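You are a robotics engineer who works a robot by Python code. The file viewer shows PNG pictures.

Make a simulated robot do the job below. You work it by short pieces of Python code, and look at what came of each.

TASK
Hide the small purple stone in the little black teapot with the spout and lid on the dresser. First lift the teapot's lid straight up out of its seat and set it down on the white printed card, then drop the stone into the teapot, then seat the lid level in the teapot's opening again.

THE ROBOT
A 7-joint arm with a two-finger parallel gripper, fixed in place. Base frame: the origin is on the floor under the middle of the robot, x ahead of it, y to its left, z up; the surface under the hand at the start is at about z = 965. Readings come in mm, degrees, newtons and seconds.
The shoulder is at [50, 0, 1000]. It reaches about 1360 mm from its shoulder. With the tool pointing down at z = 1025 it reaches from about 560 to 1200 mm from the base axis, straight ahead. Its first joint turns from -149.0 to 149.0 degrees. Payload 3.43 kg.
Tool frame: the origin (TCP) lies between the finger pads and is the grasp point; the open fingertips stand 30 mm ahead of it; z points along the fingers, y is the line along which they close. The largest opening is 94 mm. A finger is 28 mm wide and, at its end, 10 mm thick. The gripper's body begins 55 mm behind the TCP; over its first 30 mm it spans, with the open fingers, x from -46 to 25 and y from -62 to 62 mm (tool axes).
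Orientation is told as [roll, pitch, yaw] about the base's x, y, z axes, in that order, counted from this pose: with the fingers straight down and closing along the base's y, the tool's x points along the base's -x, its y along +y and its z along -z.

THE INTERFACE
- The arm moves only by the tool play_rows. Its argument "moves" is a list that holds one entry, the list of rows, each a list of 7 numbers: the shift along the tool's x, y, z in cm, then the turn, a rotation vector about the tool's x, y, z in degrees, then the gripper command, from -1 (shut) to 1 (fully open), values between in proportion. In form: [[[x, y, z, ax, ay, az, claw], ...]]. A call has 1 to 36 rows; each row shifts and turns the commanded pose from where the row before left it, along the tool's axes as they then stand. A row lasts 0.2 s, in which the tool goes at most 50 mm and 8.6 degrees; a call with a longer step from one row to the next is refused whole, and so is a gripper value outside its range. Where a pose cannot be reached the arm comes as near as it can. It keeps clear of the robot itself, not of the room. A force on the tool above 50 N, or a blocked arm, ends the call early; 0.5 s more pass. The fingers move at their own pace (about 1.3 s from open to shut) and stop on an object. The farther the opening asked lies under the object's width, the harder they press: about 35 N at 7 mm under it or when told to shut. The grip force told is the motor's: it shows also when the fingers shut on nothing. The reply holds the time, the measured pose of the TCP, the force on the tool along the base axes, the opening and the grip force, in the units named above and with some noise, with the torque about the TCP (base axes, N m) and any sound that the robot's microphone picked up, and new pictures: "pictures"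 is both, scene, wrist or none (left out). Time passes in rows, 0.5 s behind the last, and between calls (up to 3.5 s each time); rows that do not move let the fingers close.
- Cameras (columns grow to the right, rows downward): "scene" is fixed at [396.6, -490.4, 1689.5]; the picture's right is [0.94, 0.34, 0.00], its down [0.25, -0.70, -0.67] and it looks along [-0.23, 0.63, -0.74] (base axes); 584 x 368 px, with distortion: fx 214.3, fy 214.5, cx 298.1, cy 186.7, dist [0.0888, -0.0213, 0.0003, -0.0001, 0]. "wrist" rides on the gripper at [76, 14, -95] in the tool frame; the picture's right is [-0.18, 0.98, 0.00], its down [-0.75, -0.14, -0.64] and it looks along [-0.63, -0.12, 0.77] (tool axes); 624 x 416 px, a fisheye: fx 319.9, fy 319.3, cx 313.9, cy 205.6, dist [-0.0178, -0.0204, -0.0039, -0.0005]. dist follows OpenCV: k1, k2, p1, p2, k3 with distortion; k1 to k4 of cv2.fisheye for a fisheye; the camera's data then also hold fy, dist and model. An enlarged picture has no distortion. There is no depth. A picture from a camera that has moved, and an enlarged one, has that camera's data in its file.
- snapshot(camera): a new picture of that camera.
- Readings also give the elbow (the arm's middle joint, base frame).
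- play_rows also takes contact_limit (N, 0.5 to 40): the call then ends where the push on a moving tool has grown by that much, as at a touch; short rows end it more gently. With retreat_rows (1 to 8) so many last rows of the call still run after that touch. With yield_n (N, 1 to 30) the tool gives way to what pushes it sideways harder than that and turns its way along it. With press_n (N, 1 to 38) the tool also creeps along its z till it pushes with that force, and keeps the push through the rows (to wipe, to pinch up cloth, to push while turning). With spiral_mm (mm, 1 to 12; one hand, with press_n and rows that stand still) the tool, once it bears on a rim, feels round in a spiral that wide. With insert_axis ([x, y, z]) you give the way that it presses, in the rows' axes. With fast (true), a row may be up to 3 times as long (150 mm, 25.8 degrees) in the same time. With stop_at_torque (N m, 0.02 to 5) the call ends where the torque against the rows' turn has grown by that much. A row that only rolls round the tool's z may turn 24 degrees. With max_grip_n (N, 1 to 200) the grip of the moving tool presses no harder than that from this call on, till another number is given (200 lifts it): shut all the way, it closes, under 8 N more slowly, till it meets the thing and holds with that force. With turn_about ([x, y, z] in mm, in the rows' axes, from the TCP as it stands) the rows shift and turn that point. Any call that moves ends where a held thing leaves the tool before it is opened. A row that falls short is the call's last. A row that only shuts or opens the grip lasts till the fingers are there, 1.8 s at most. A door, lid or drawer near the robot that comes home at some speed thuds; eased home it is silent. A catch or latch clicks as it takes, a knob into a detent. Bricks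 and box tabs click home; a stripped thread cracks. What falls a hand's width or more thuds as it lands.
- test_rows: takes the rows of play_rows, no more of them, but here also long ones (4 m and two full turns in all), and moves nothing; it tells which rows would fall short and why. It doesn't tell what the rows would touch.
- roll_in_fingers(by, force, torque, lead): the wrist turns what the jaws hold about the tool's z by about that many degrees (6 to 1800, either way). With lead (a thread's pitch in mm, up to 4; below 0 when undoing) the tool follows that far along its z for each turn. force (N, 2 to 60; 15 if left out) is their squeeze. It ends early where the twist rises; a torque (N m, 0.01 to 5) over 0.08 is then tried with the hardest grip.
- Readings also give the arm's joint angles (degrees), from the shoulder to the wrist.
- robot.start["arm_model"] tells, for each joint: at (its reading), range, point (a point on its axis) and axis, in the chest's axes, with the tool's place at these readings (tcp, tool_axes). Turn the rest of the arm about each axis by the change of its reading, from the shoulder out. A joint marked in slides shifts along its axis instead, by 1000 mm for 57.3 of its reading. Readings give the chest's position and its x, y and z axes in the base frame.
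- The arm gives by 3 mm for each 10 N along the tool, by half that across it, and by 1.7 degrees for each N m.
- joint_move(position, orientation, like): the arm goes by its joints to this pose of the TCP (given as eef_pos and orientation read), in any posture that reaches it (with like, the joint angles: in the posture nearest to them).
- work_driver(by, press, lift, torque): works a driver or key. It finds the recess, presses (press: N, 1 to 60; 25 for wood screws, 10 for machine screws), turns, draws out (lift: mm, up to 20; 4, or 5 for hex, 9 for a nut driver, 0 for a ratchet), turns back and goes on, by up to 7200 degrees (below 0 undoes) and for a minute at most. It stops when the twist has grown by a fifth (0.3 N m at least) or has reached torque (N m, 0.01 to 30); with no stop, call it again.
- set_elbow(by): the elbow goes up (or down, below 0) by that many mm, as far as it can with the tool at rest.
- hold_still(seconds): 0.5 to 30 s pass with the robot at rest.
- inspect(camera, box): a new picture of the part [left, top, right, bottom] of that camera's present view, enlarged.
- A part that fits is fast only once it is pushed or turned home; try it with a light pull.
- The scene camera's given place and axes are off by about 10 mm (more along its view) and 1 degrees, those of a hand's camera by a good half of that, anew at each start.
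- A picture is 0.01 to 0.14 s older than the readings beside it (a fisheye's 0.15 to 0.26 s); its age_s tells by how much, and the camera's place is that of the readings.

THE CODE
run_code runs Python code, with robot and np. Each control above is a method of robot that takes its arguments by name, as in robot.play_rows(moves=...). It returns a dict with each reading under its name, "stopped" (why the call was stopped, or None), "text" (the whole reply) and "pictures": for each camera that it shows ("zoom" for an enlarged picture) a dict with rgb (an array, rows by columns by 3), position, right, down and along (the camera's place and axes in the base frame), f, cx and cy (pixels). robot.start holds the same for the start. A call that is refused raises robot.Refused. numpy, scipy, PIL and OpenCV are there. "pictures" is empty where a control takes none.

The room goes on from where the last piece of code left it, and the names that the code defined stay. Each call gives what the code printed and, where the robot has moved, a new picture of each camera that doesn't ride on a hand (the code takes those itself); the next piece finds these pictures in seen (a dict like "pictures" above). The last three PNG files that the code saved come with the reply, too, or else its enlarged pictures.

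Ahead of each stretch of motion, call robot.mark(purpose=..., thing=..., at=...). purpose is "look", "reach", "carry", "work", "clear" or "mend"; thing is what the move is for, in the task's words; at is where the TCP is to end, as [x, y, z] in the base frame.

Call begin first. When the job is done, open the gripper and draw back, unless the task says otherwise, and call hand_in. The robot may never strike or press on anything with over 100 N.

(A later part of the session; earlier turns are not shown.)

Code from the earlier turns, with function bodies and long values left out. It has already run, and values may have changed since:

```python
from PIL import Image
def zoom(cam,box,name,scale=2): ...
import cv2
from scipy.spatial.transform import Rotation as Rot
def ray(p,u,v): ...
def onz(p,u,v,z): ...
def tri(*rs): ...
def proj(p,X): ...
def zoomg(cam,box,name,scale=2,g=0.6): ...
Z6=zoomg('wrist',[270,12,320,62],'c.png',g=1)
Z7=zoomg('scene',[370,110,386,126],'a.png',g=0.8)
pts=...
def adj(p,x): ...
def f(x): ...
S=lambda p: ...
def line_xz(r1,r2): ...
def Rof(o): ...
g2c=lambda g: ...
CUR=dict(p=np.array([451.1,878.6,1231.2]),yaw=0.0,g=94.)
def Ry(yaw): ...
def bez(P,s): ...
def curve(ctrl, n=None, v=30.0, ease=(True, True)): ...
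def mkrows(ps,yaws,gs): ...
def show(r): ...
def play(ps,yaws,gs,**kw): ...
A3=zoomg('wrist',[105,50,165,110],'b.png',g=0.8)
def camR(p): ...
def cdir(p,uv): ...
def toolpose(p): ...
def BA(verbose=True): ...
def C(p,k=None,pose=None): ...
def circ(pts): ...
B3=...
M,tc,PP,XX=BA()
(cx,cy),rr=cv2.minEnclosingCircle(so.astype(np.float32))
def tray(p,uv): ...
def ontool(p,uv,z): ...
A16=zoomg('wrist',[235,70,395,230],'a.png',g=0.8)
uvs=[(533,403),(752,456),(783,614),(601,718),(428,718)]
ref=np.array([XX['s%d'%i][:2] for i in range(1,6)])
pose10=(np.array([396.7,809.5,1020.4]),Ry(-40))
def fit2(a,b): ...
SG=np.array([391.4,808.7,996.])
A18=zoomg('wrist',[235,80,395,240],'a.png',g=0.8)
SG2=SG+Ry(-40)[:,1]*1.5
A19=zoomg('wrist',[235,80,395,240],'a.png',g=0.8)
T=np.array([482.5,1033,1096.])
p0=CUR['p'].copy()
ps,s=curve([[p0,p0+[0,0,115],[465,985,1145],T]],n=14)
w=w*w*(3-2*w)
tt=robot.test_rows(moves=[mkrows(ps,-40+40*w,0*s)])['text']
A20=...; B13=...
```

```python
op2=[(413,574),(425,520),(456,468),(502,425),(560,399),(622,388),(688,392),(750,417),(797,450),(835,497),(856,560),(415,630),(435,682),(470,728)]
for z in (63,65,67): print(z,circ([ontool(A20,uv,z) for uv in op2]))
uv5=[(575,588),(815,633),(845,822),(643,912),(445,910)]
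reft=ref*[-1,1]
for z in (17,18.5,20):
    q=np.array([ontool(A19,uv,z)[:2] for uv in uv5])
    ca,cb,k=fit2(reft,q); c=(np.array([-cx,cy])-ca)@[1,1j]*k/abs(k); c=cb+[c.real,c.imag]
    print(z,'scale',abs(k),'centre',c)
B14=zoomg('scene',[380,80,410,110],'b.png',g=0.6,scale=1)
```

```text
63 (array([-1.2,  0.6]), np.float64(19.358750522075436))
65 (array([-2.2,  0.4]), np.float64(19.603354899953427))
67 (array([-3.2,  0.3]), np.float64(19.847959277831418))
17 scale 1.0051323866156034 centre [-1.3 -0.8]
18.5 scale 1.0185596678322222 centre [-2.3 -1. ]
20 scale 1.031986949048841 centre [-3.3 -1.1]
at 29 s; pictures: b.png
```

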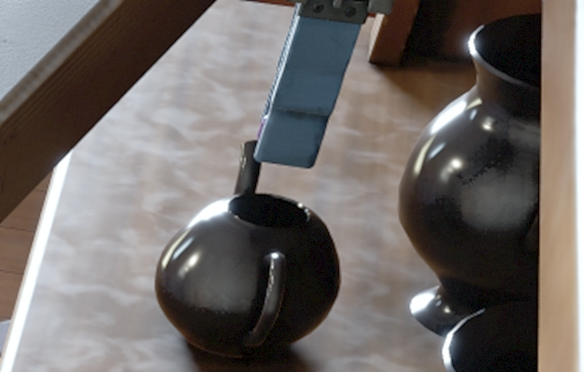

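```python
D=np.array([482.2,1034,1064.])
ps,s=curve([[CUR['p'],D+[0,0,18],D]],n=7)
r14=play(ps,0*s,0*s,contact_limit=3,pictures='wrist')
A21=zoomg('wrist',[235,80,395,240],'a.png',g=0.55)
B15=zoomg('scene',[380,80,410,110],'b.png',g=0.6)
print(toolpose(A21)[0])
```

```text
{'stopped': None, 't': 31.0, 'eef_pos': [482.4, 1035.7, 1063.1], 'orientation': [0.2, 0.1, -0.2], 'contact_force': [0.4, -0.3, 0.4], 'moment': [0.01, -0.03, -0.02], 'finger_gap': 31.8, 'grip_force': 20.4, 'joint angles': [-67.3, 103.3, 18.5, 18.9, 0.2, -103.1, 67.5]}
[ 483.2 1035.3 1064.2]
at 31 s; pictures: scene, a.png, b.png
```

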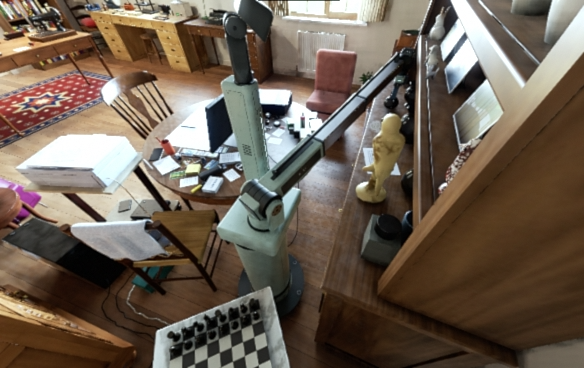

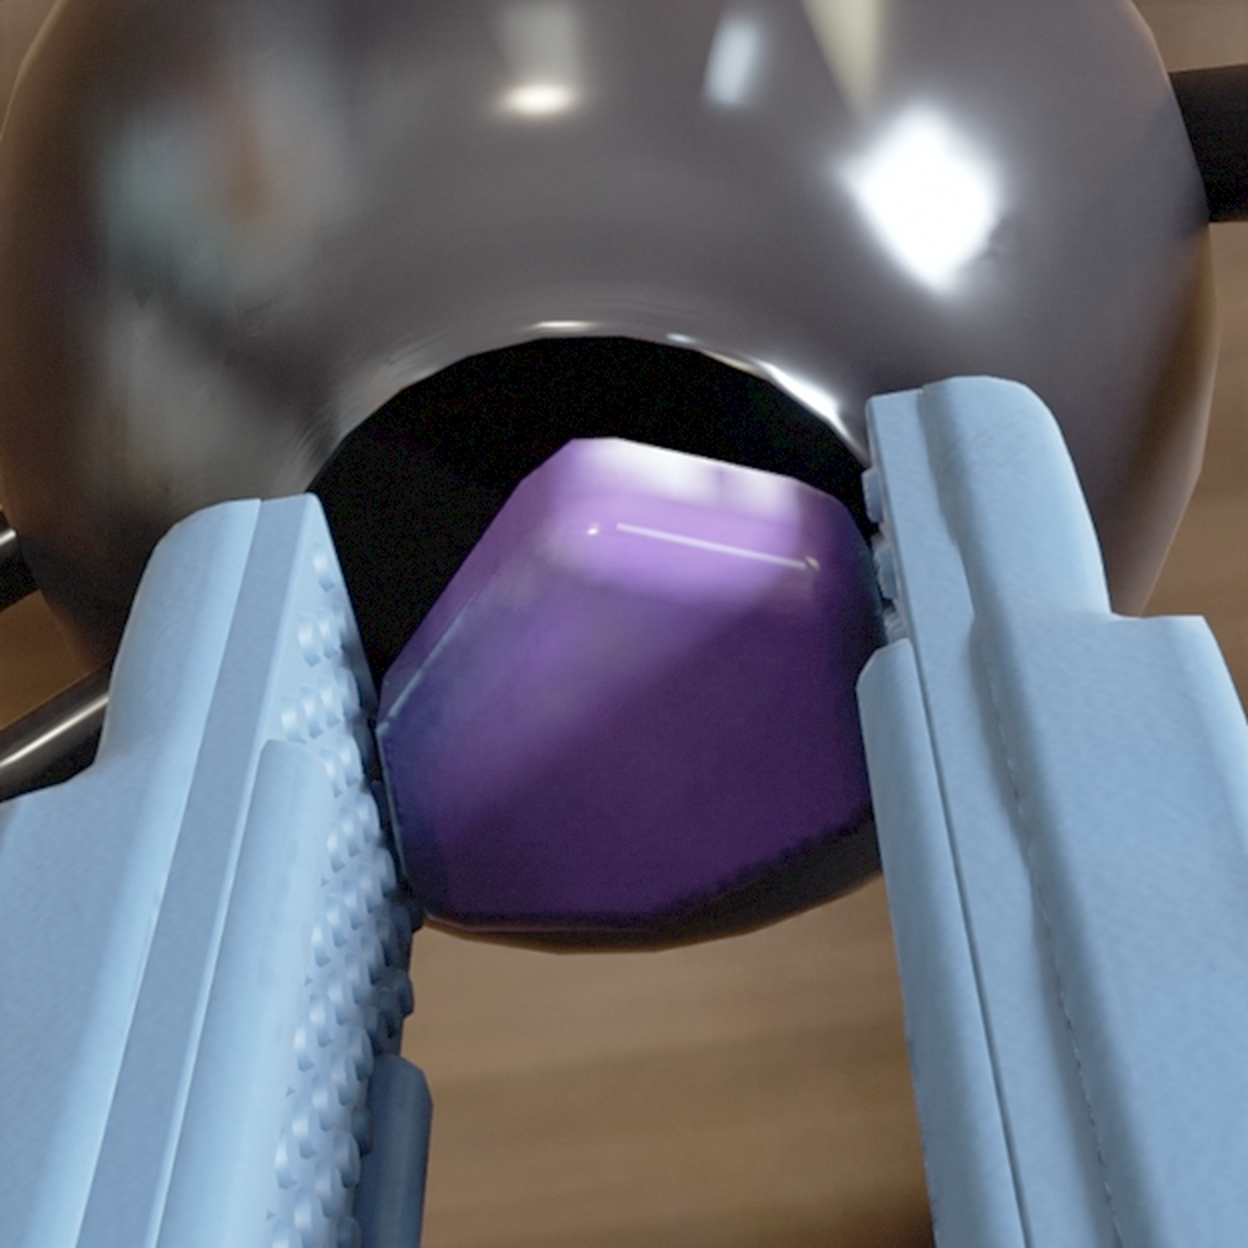

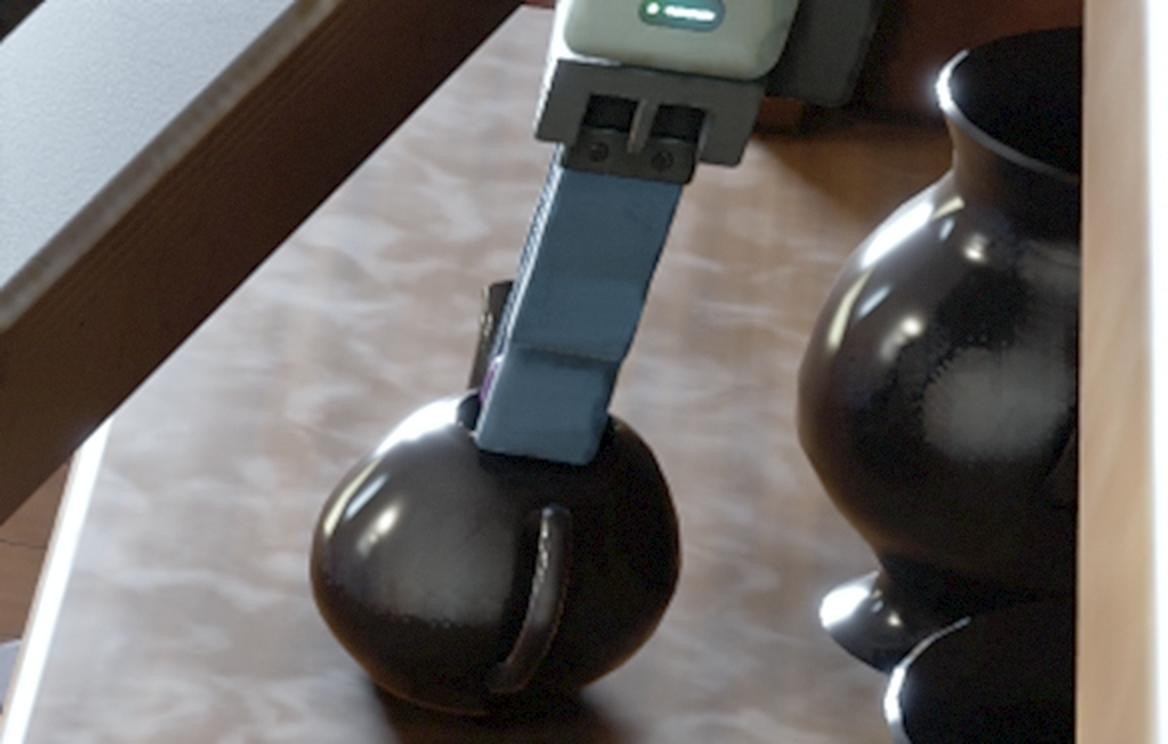

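```python
op3=[(310,485),(345,438),(402,389),(470,356),(540,339),(620,337),(695,350),(765,380),(822,420),(862,467)]
for z in (31,32.5,34): print(z,circ([ontool(A21,uv,z) for uv in op3]))
c,_=circ([ontool(A21,uv,32.5) for uv in op3]); off=c-[-1.8,-0.8]; print(off)
if np.linalg.norm(off)<2:
    r15=play([D,D],[0,0],[42,42],pictures='wrist')
    A22=zoomg('wrist',[235,80,395,240],'a.png',g=0.45)
    B16=zoomg('scene',[380,80,410,110],'b.png',g=0.6)
```

```text
31 (array([ 0.3, -2.2]), np.float64(20.040877622198586))
32.5 (array([-0.6, -2.4]), np.float64(20.2789187776258))
34 (array([-1.5, -2.6]), np.float64(20.51695993305303))
[ 1.2 -1.6]
{'stopped': None, 't': 32.0, 'eef_pos': [482.5, 1035.7, 1063.1], 'orientation': [0.2, 0.1, -0.2], 'contact_force': [0.4, 0.3, 0.5], 'moment': [-0.01, -0.02, 0.02], 'finger_gap': 41.9, 'grip_force': 0.1, 'joint angles': [-67.3, 103.3, 18.5, 18.9, 0.2, -103.1, 67.5]}
at 32 s; pictures: scene, a.png, b.png
```

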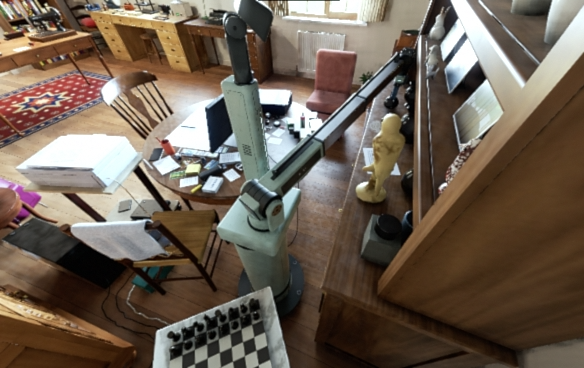

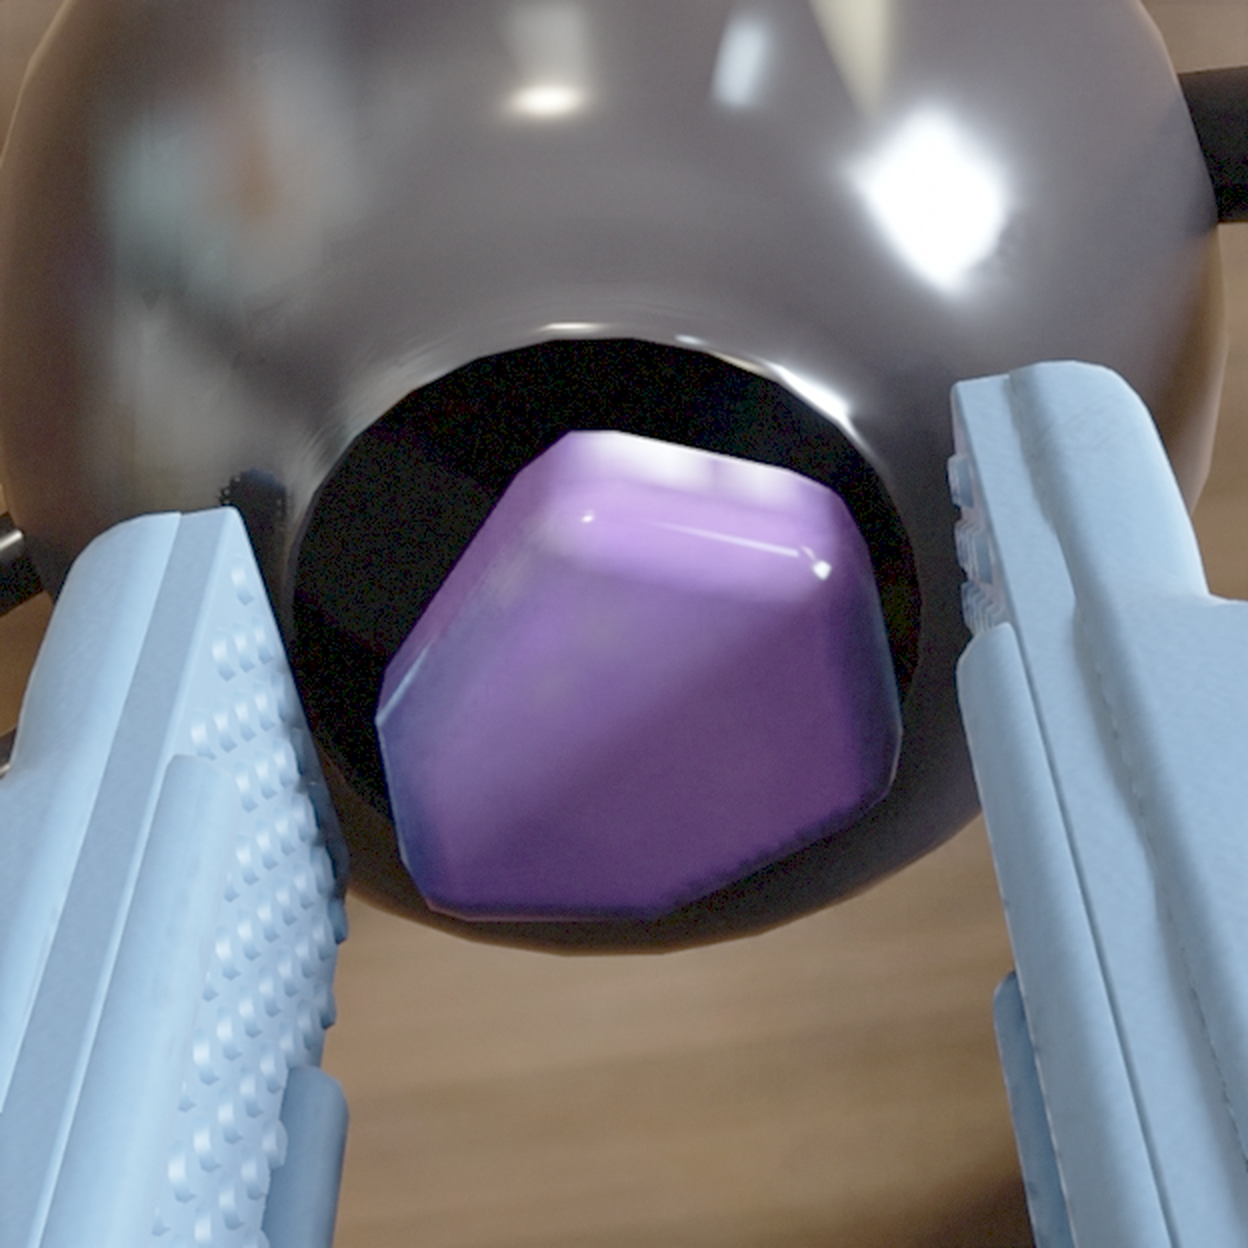

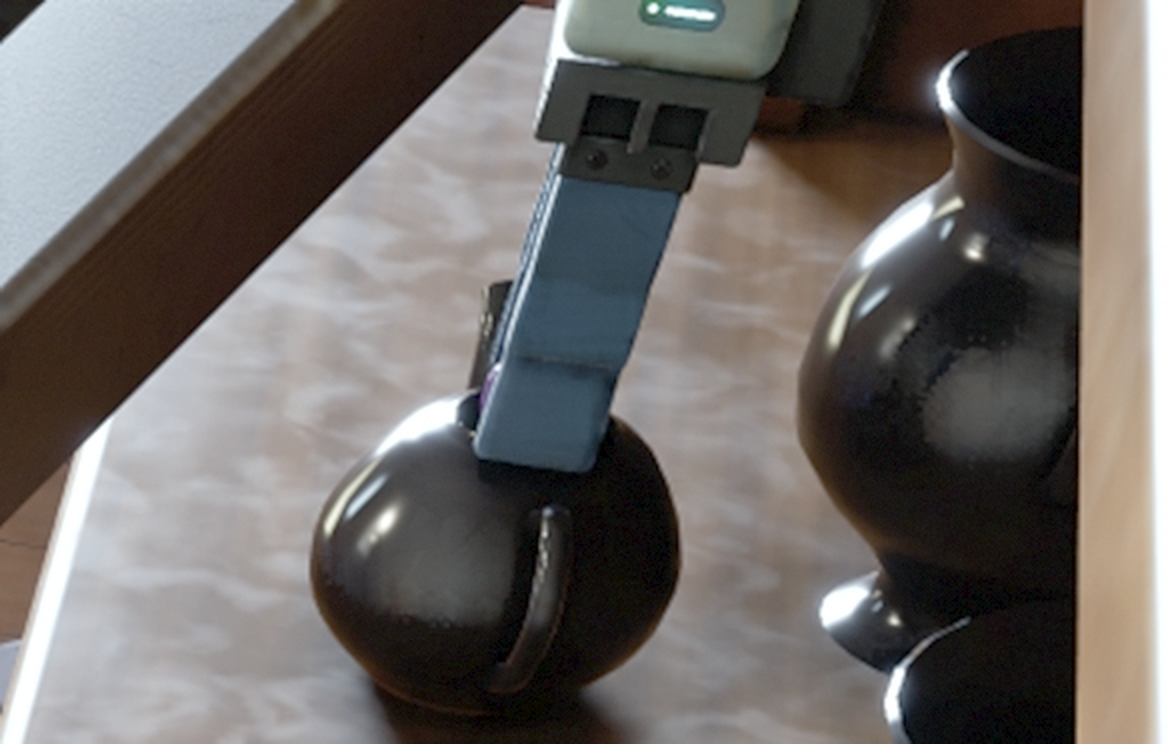

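```python
print(r15['text'])
A23=zoomg('wrist',[235,80,395,240],'a.png',g=0.45)
B17=zoomg('scene',[383,88,403,108],'b.png',g=0.6)
print(A22['age_s'],A23['age_s'])
```

```text
t: 32.0
eef_pos: [482.5, 1035.7, 1063.1]
orientation: [0.2, 0.1, -0.2]
contact_force: [0.4, 0.3, 0.5]
mean force: [-0.11, 0.0, -0.25]
moment: [-0.01, -0.02, 0.02]
finger_gap: 41.9
grip_force: 0.1
joint angles: [-67.3, 103.3, 18.5, 18.9, 0.2, -103.1, 67.5]
elbow: [446.4, 941.9, 1242.4]
joints allow a turn about the tool's z of: [100.0, -240.0]
chest position: [-0.3, 0.0, 999.9]
chest axes: [[1.0, 0.0, 0.0], [0.0, 1.0, 0.0], [0.0, 0.0, 1.0]]
0.185 0.185
at 32 s; pictures: a.png, b.png
```

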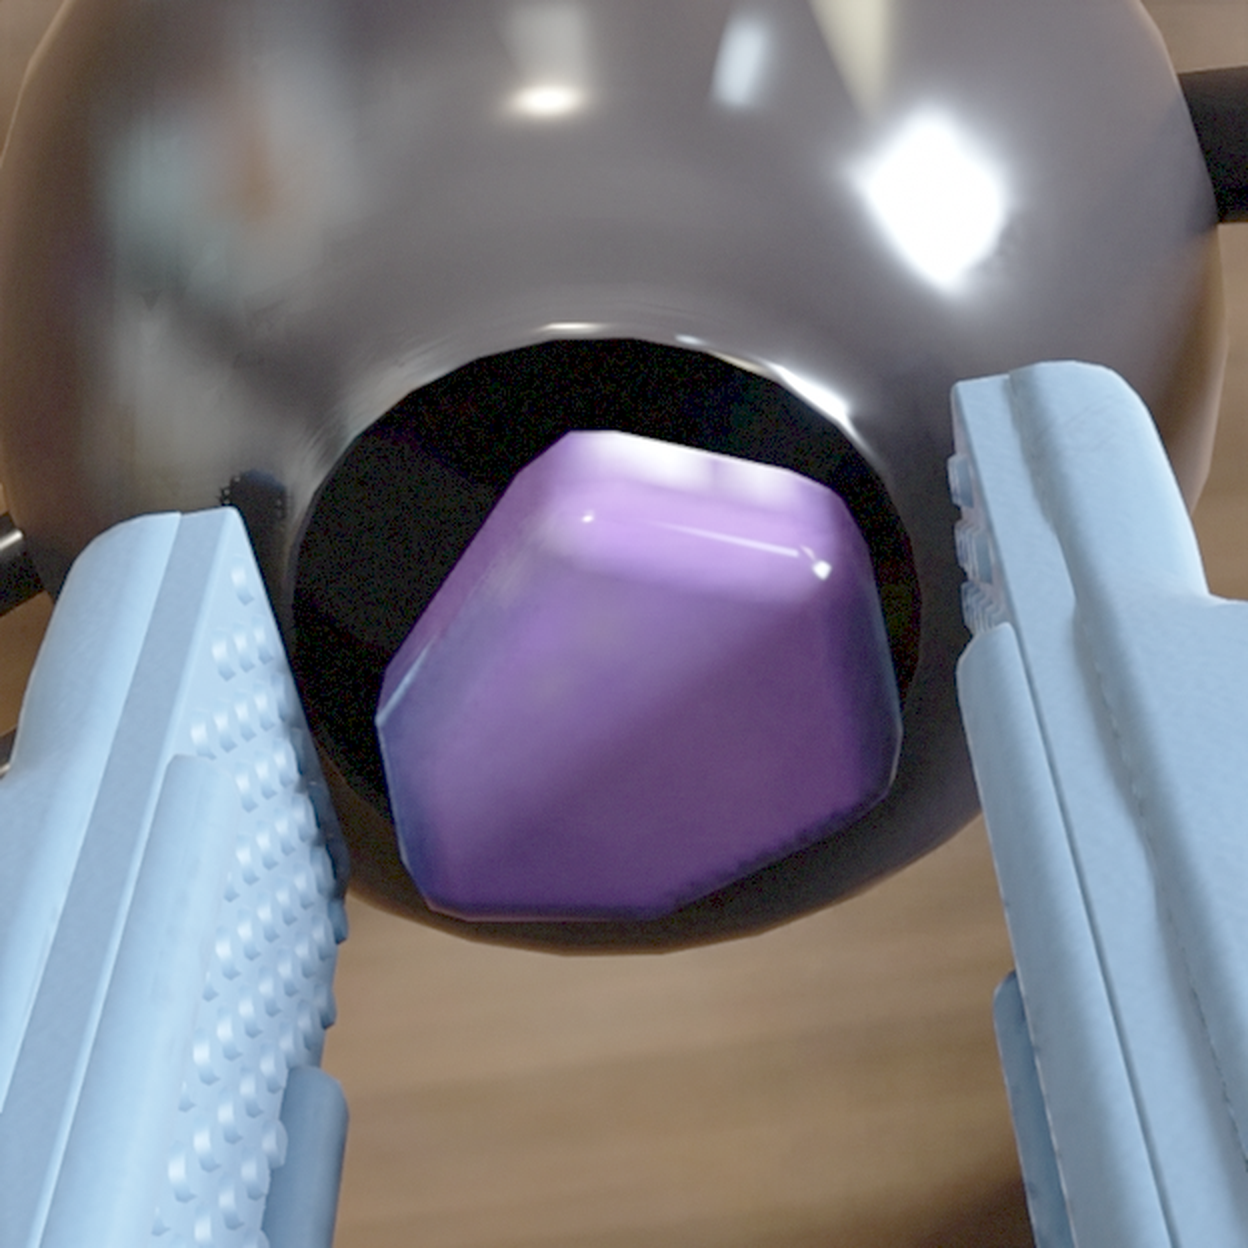

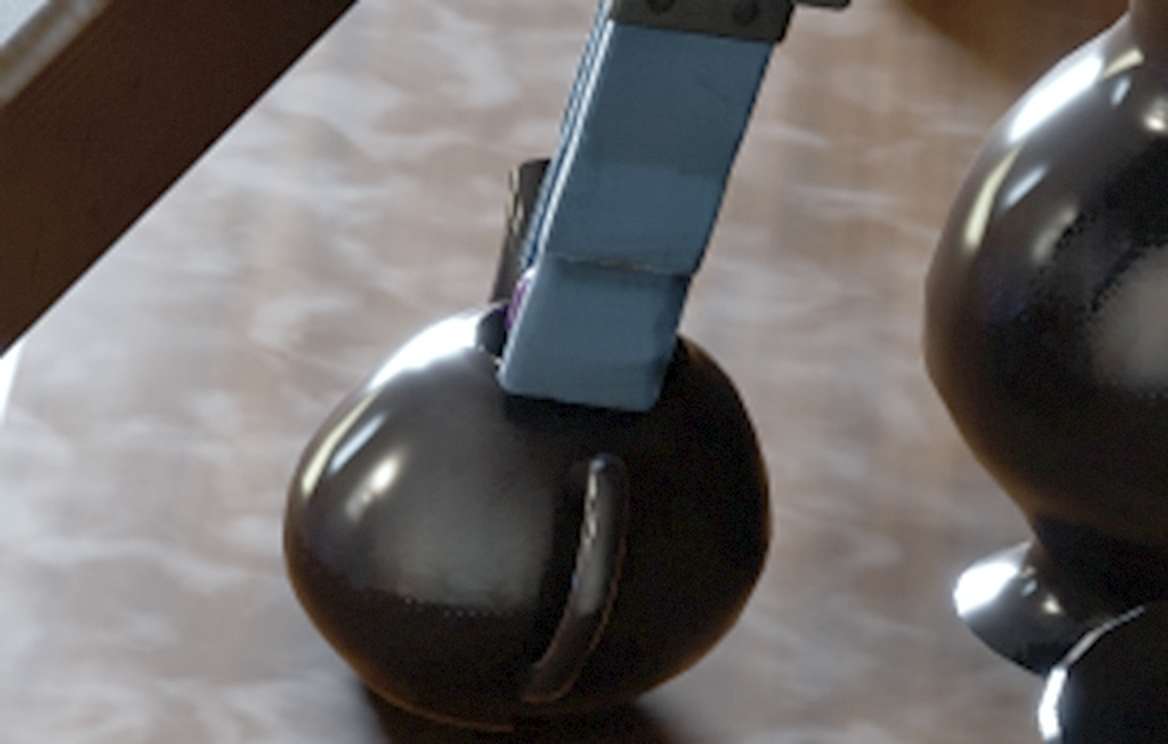

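```python
def avg(cam,box,n=6):
    zs=[robot.inspect(camera=cam,box=box)['pictures']['zoom'] for _ in range(n)]
    z=dict(zs[0]); z['rgbf']=np.mean([q['rgb'] for q in zs],0); return z
def sv(a,name,g=0.45,top=255,scale=2):
    b=(255*np.clip(a/top,0,1)**g).astype(np.uint8); im=Image.fromarray(b); im.resize((im.width*scale,im.height*scale),Image.LANCZOS).save(name)
A24=avg('wrist',[262,108,362,208],8); sv(A24['rgbf'],'a.png',g=0.5,top=110)
sv(cv2.GaussianBlur(A20['rgb'].astype(np.float32),(0,0),1.0)[170:400,180:450],'b.png',g=0.6,top=50,scale=4)
def shift(a,b,box):
    x0,y0,x1,y1=box
    A=cv2.cvtColor(a['rgb'],cv2.COLOR_RGB2GRAY).astype(np.float32)[y0:y1,x0:x1];B=cv2.cvtColor(b['rgb'],cv2.COLOR_RGB2GRAY).astype(np.float32)[y0:y1,x0:x1]
    return cv2.findTransformECC(A,B,np.eye(2,3,dtype=np.float32),cv2.MOTION_TRANSLATION)[1][:,2]
for nm,b in(('B13',B13),('B15',B15),('B16',B16)): print(nm,np.round(shift(B3,b,(145,215,215,340)),2).tolist())
B18=avg('scene',[386,90,398,102],6); sv(B18['rgbf'],'c.png',g=0.6)
```

```text
B13 [-0.0, 0.009999999776482582]
B15 [-0.009999999776482582, 0.009999999776482582]
B16 [0.0, 0.0]
at 32 s; pictures: a.png, b.png, c.png
```

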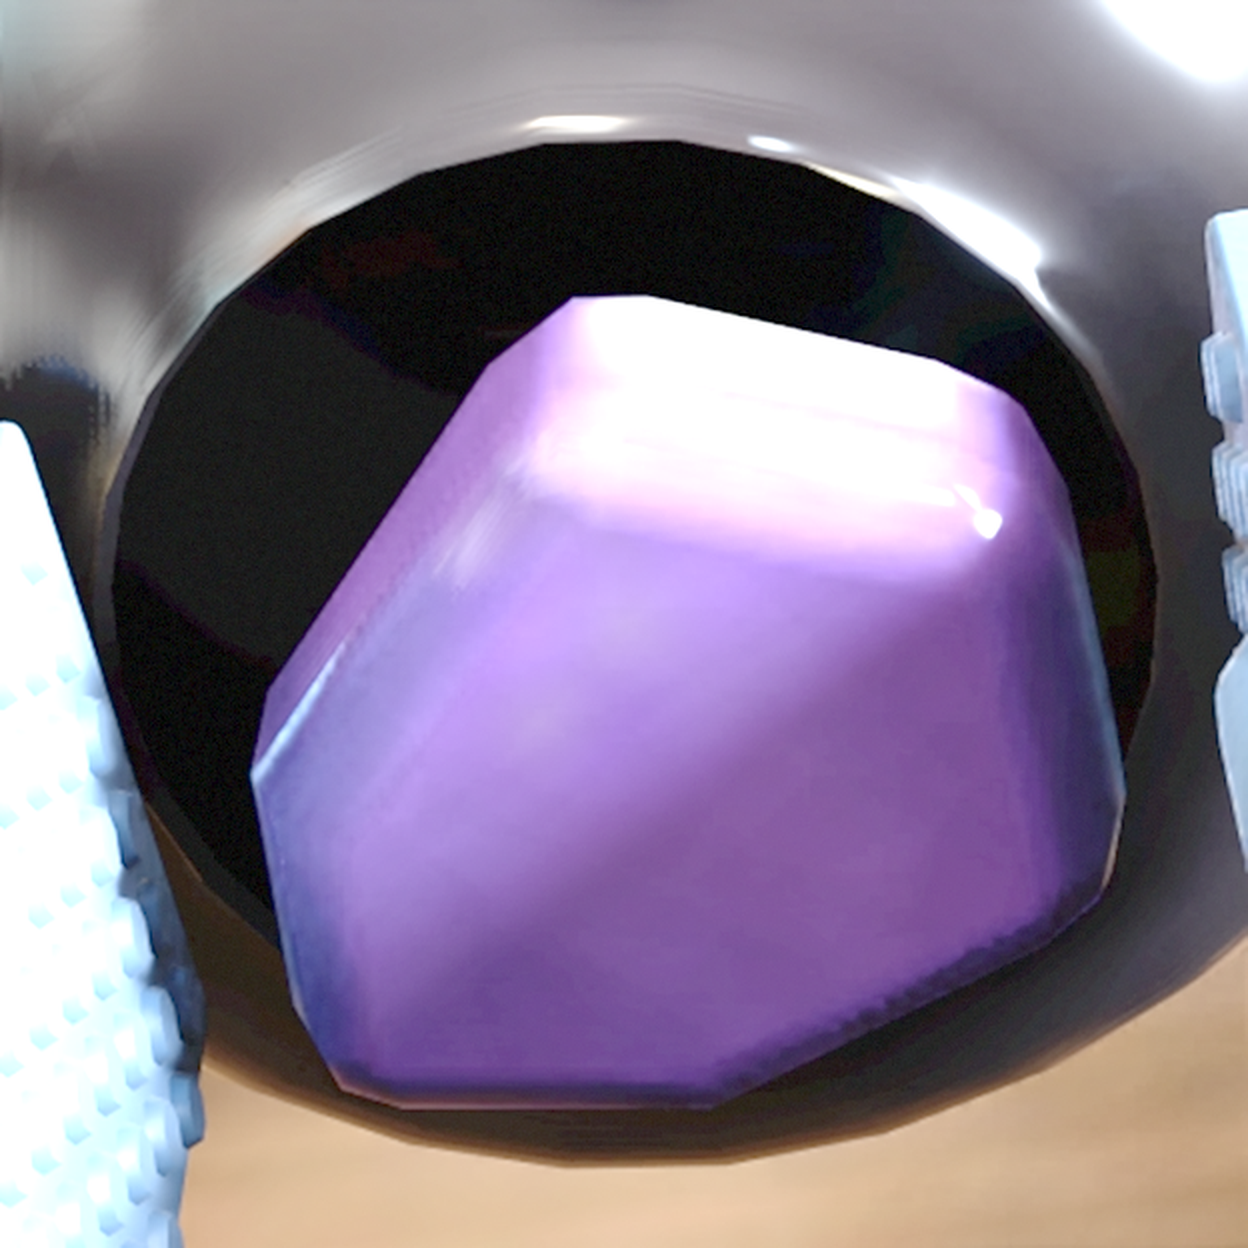

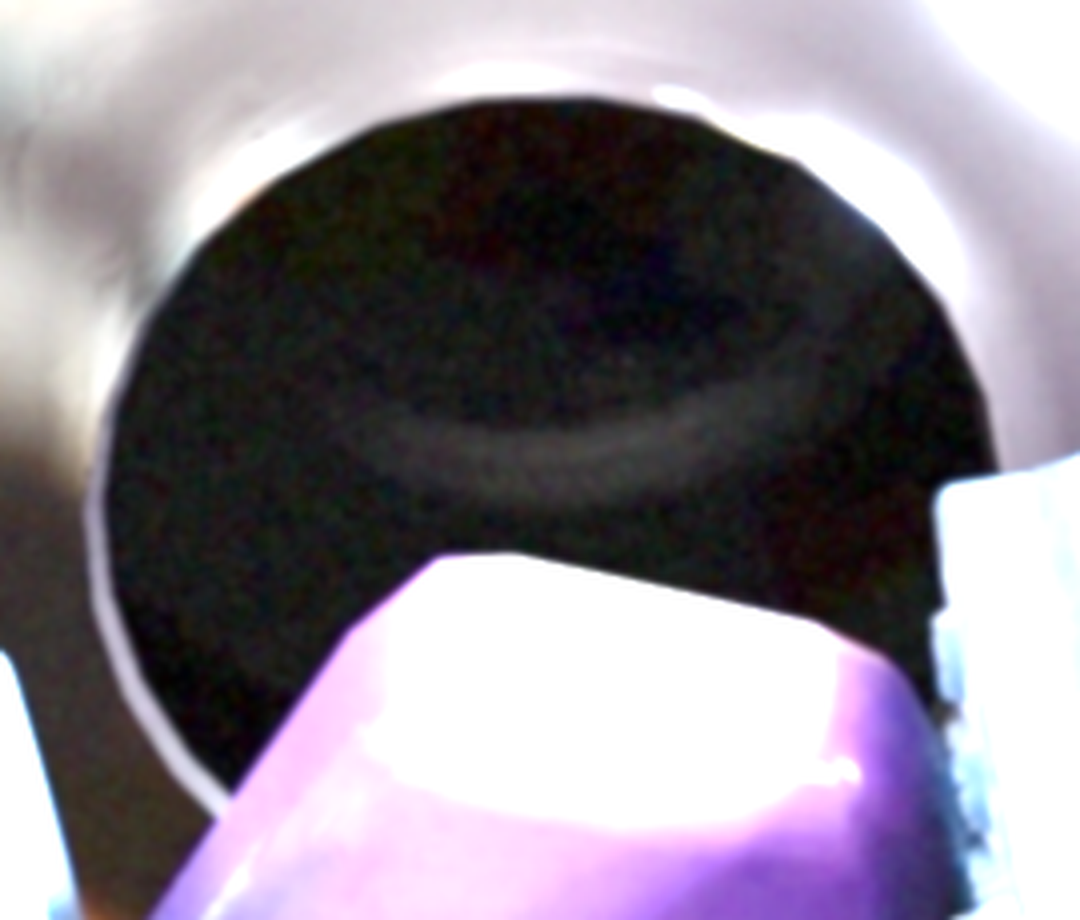

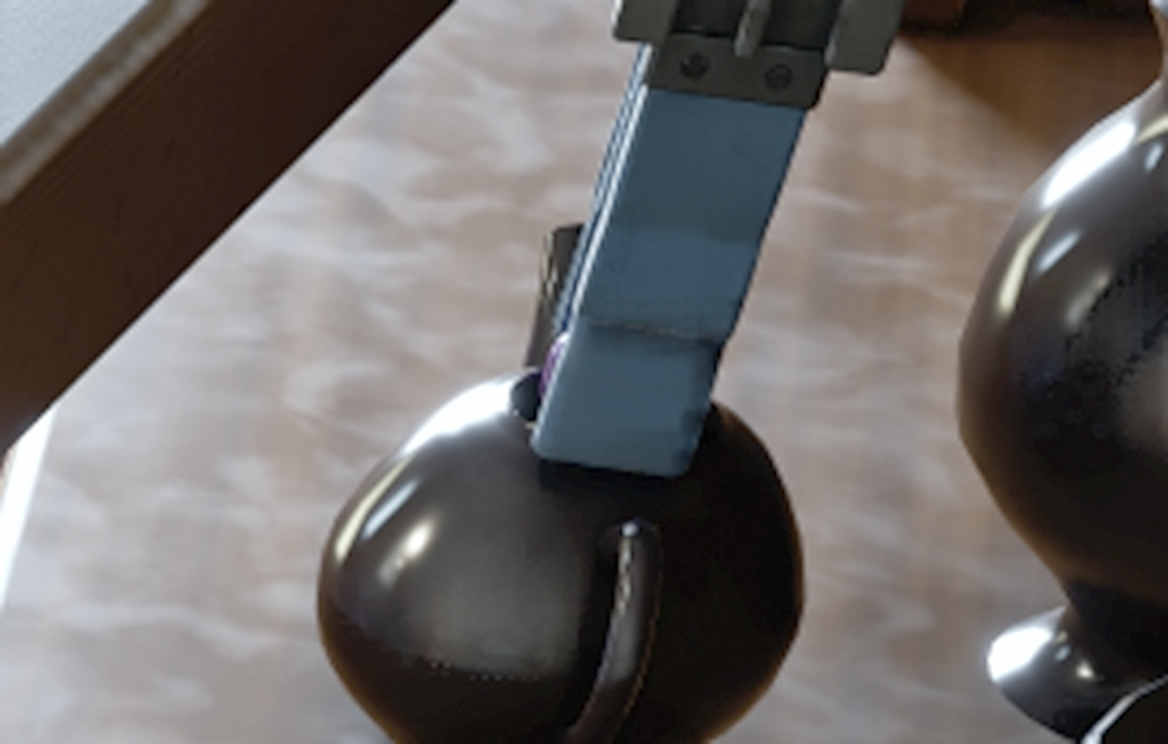

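```python
rim24=[(112,590),(122,500),(160,400),(222,303),(310,230),(420,174),(545,143),(680,141),(805,166),(918,215),(1025,298),(1092,388),(1138,480),(1157,580),(1152,680),(1128,755),(118,690),(145,795),(200,880),(270,942)]
for z in (29,31,33,35): 
    q=np.array([ontool(A24,uv,z) for uv in rim24]); c,R=circ(q); print(z,c,round(R,2),round(np.std(np.linalg.norm(q[:,:2]-c,axis=1)),2))
# rim in the scene picture
rs=[(459,412),(470,396),(500,388),(540,390),(580,400),(608,415),(616,432),(602,448),(565,455),(525,452),(490,442),(468,428)]
for z in (1030,1033,1036): print('scene',z,circ([onz(S(B13),u/2,v/2,z) for u,v in rs]))
def mask(p):
    a=p['rgb'].astype(float); m=((a[...,2]>a[...,1]*1.25+3)&(a[...,0]>a[...,1]*1.08+2)).astype(np.uint8)
    m=cv2.morphologyEx(m,cv2.MORPH_OPEN,np.ones((3,3),np.uint8))
    n,l,st,_=cv2.connectedComponentsWithStats(m); k=1+np.argmax(st[1:,4]); return cv2.convexHull(np.argwhere(l==k)[:,::-1].astype(np.float32))[:,0]
sil={'Z6':(C(Z6,0),np.array(pts)/2,None),
 'A3':(C(A3,1),np.array([(405,568),(392,725),(402,762),(440,795),(620,890),(840,898),(920,858),(936,820),(928,665),(918,628),(890,594),(735,465),(680,442),(625,447),(575,468)])/2,None),
 'A16':(C(A16,pose=pose10),np.array([(537,298),(492,336),(371,516),(365,560),(385,682),(408,728),(440,740),(612,741),(780,650),(820,618),(829,570),(800,405),(778,360),(730,332),(580,296)])/2,1)}
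q=np.array([onz(C(A16,pose=pose10),u/2,v/2,977.5)[:2] for u,v in uvs]); ca,cb,k=fit2(ref,q); k/=abs(k)
gx,gy,gz=np.meshgrid(np.arange(410,452,.4),np.arange(838,884,.4),np.arange(961.5,978.1,.5),indexing='ij')
V=np.stack([gx.ravel(),gy.ravel(),gz.ravel()],1);ok=np.ones(len(V),bool)
from scipy.spatial import ConvexHull
def inside(poly,uv):
    E=ConvexHull(poly).equations; return (uv@E[:,:2].T+E[:,2]).max(1)<=0
for n,(cam,poly,mv) in sil.items():
    X=V.copy()
    if mv: zc=((X[:,:2]-ca)@[1,1j])*k; X[:,0]=zc.real+cb[0];X[:,1]=zc.imag+cb[1]
    ok&=inside(poly,proj(cam,X))
sc=np.array([(540,315),(560,305),(615,300),(684,335),(686,360),(668,402),(640,430),(595,445),(570,437),(535,412),(522,368)])/2
uv=proj(S(Z7),V); top=uv[ok&(V[:,2]>977)]
du=(sc[:,0].min()+sc[:,0].max())/2-(uv[ok&(V[:,2]>968),0].min()+uv[ok&(V[:,2]>968),0].max())/2
dv=sc[:,1].min()-proj(S(Z7),[XX['s2']+[0,1.5,0]])[0,1]
print('scene shift',du,dv)
ok&=inside(sc,uv+[du,dv])
for z in np.arange(961.5,978.1,1.5):
    P=V[ok&(abs(V[:,2]-z)<.01),:2].astype(np.float32)
    if len(P): c,R=cv2.minEnclosingCircle(P); print(z,np.round(c,1),round(R,1),np.ptp(P,axis=0))
SV=V[ok];print('com',SV.mean(0))
```

```text
29 [ 1.  -1.3] 19.84 0.19
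31 [-0.1 -1.5] 20.16 0.19
33 [-1.3 -1.8] 20.48 0.19
35 [-2.5 -2. ] 20.8 0.2
scene 1030 (array([ 482.9, 1044.4]), np.float64(19.521300014375026))
scene 1033 (array([ 482.4, 1037.5]), np.float64(19.43202239170751))
scene 1036 (array([ 482. , 1030.5]), np.float64(19.342744769068002))
scene shift -1.6907514159405537 -11.031980911759092
961.5 [431.9 861.9] 14.4 [26.  28.4]
963.0 [432.5 860.8] 16.0 [26.8 32. ]
964.5 [432.4 859.8] 17.4 [27.2 34.8]
966.0 [432.  859.8] 17.8 [28.  35.6]
967.5 [431.4 860.2] 17.8 [28.  35.6]
969.0 [430.8 860.4] 18.0 [28. 36.]
970.5 [430.4 860.6] 17.8 [27.6 35.6]
972.0 [430.  860.6] 17.8 [27.6 35.6]
973.5 [430.4 861. ] 17.8 [26.8 35.6]
975.0 [431.  860.8] 16.8 [26.4 33.6]
976.5 [430.6 859.8] 15.0 [25.6 30. ]
978.0 [430.6 859. ] 13.0 [24. 26.]
com [431.1 861.3 969.6]
at 32 s; pictures: none, as the robot has not moved
```

```python
r16=robot.hold_still(seconds=0.6); print(r16['text'])
A25=zoomg('wrist',[235,80,395,240],'a.png',g=0.45)
B19=zoomg('scene',[383,88,403,108],'b.png',g=0.6)
```

```text
t: 32.6
eef_pos: [482.5, 1035.7, 1063.1]
orientation: [0.2, 0.1, -0.2]
contact_force: [0.8, -0.2, 0.1]
mean force: [-0.14, 0.41, -0.3]
moment: [0.01, 0.02, 0.0]
finger_gap: 41.9
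grip_force: 0.0
joint angles: [-67.3, 103.3, 18.5, 18.9, 0.2, -103.1, 67.5]
elbow: [446.4, 941.9, 1242.4]
chest position: [-0.3, 0.0, 999.9]
chest axes: [[1.0, 0.0, 0.0], [0.0, 1.0, 0.0], [0.0, 0.0, 1.0]]
at 33 s; pictures: scene, a.png, b.png
```

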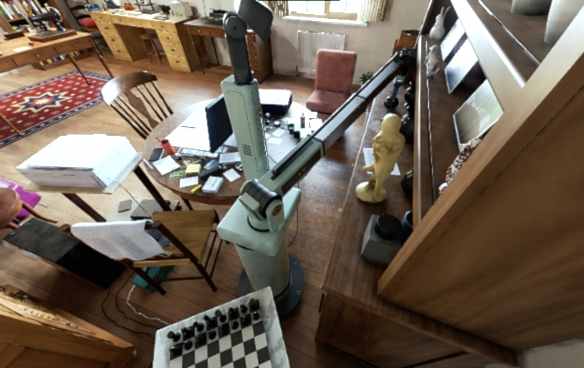

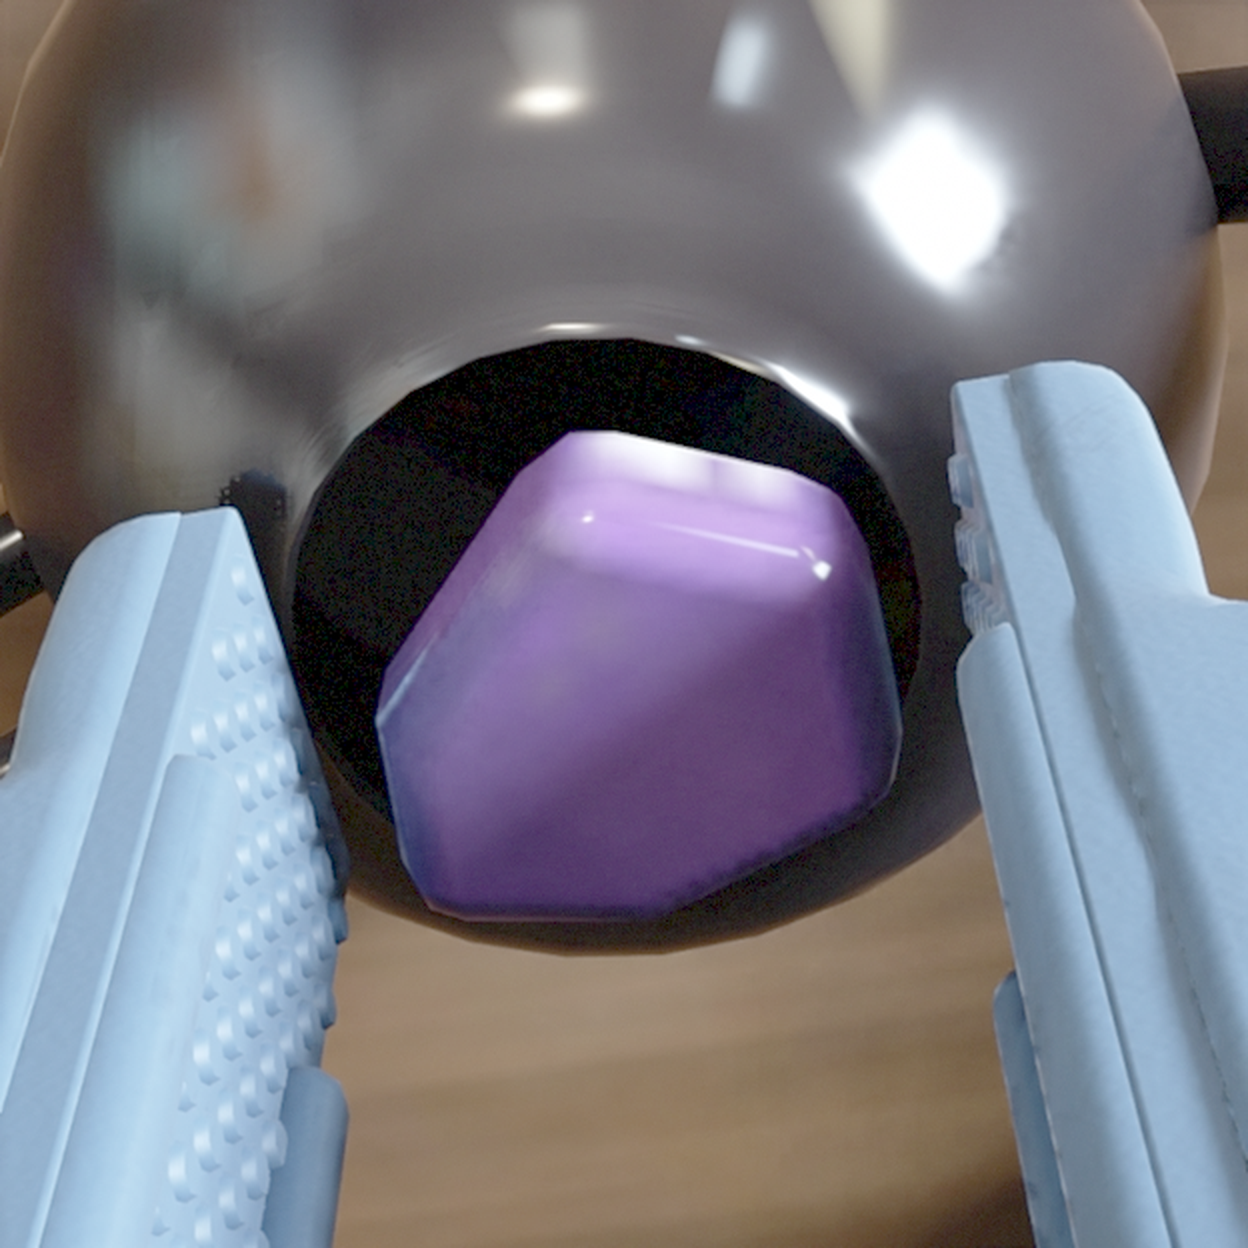

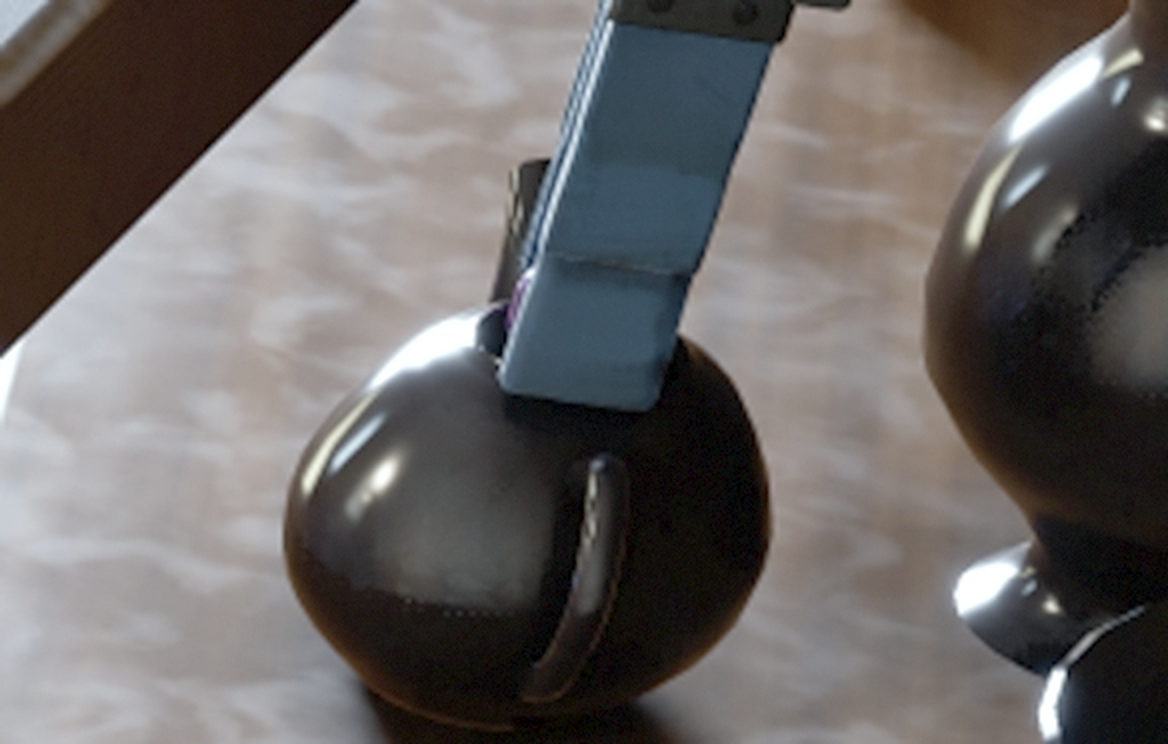

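```python
import time
H=ConvexHull(SV); com=SV.mean(0)
rng=np.random.default_rng(0)
dirs=rng.normal(size=(20000,3))*[1,1,.7];dirs/=np.linalg.norm(dirs,axis=1)[:,None]
E=np.unique(np.round(H.equations,4),axis=0); dd=-(E[:,:3]@com+E[:,3]); den=dirs@E[:,:3].T
surf=dirs*np.min(np.where(den>1e-6,dd/np.maximum(den,1e-6),1e9),1)[:,None]
sel=[0];dm=np.linalg.norm(surf-surf[0],axis=1)
for _ in range(450):
    i=int(dm.argmax());sel.append(i);dm=np.minimum(dm,np.linalg.norm(surf-surf[i],axis=1))
SP=surf[sel].astype(np.float32)
Ii=1/(((SV-com)**2).sum(1).mean()*2/3)
def sim(cases,T=0.4,dt=1.5e-4):
    n=len(cases);a=np.array(cases,float);d,Rc,mu,hn=a.T
    x=np.stack([0*d+.6,-d+.7,0*d+8.1+2],1);v=np.zeros((n,3));w=np.zeros((n,3));R=np.tile(np.eye(3),(n,1,1))
    for it in range(int(T/dt)):
        r=SP@R.transpose(0,2,1).astype(np.float32);P=r+x[:,None].astype(np.float32)
        rad=np.hypot(P[...,0],P[...,1]);pr=rad-Rc[:,None];pz=-P[...,2]-np.maximum(rad-21,0)*.5
        ci,pi=np.nonzero((pr>0)&(pz>0)&(pz<hn[:,None]))
        F=np.zeros((n,3));Tq=np.zeros((n,3))
        if len(ci):
            p=P[ci,pi];rr_=r[ci,pi];a1=pr[ci,pi];a2=pz[ci,pi]
            er=np.c_[p[:,:2]/rad[ci,pi][:,None],0*a1]
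            nn=-er*(a2**2)[:,None]+np.array([0,0,1.])*(a1**2)[:,None];nn/=np.linalg.norm(nn,axis=1)[:,None]
            pen=a1*a2/np.hypot(a1,a2);vp=v[ci]+np.cross(w[ci],rr_);vn=(vp*nn).sum(1)
            fn=np.maximum(1.5e5*pen-150*vn,0);vt=vp-vn[:,None]*nn;sp=np.linalg.norm(vt,axis=1)
            f=fn[:,None]*nn-vt*(np.minimum(mu[ci]*fn/(sp+1e-6),600))[:,None]
            np.add.at(F,ci,f);np.add.at(Tq,ci,np.cross(rr_,f))
        v+=dt*(F+[0,0,-9810]);w+=dt*Ii*Tq
        done=x[:,2]<-30;v[done]=0;w[done]=0
        x+=dt*v;R=Rot.from_rotvec(w*dt).as_matrix()@R
    return (x[:,2]<-30)&(np.hypot(x[:,0],x[:,1])<20)
t0=time.time()
ds=[-6,0,3,5,6.5,8,10]
cases=[(d,Rc,mu,hn) for d in ds for Rc in(16.5,17.3) for mu in(.4,.9) for hn in(3,8)]
res=sim(cases).reshape(len(ds),-1)
for d,r_ in zip(ds,res): print(d,r_.astype(int))
print(time.time()-t0)
```

```text
-6 [1 1 1 1 1 1 1 1]
0 [0 0 0 0 0 0 0 0]
3 [0 0 0 0 1 1 1 1]
5 [1 1 1 1 1 1 1 1]
6.5 [1 1 1 1 1 1 1 1]
8 [1 1 1 1 1 1 1 1]
10 [1 1 1 1 1 1 1 1]
1.15101957321167
at 33 s; pictures: none, as the robot has not moved
```

```python
D2=D+[3.3,-5.6,8]
robot.mark(purpose='mend',thing="small purple stone",at=D2.tolist())
r17=play([D]*4,[0]*4,[0]*4)
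if r17['grip_force']>8 and r17['finger_gap']>28:
    ps=[D+[0,0,1.5],D+[0,0,4.5],D+[.4,-.7,7],D+[1.9,-3.2,8.2],D2]
    r18=play(ps,[0]*5,[0]*5,pictures='wrist')
A26=zoomg('wrist',[235,80,395,240],'a.png',g=0.45)
B20=zoomg('scene',[380,80,410,110],'b.png',g=0.6)
print(np.round(shift(B3,B20,(145,215,215,340)),2).tolist())
```

```text
{'stopped': None, 't': 34.4, 'eef_pos': [482.5, 1035.7, 1063.1], 'orientation': [0.2, 0.1, -0.2], 'contact_force': [0.1, -0.1, 0.0], 'moment': [0.0, 0.01, 0.04], 'finger_gap': 31.6, 'grip_force': 20.8, 'joint angles': [-67.3, 103.3, 18.5, 18.9, 0.2, -103.1, 67.5]}
{'stopped': None, 't': 35.7, 'eef_pos': [484.5, 1029.4, 1071.5], 'orientation': [0.2, 0.1, -0.2], 'contact_force': [-0.3, 0.2, -0.4], 'moment': [-0.02, -0.01, 0.01], 'finger_gap': 31.6, 'grip_force': 20.8, 'joint angles': [-67.1, 103.7, 18.4, 18.8, 0.2, -103.6, 67.3]}
[-0.009999999776482582, -0.009999999776482582]
at 36 s; pictures: scene, a.png, b.png
```

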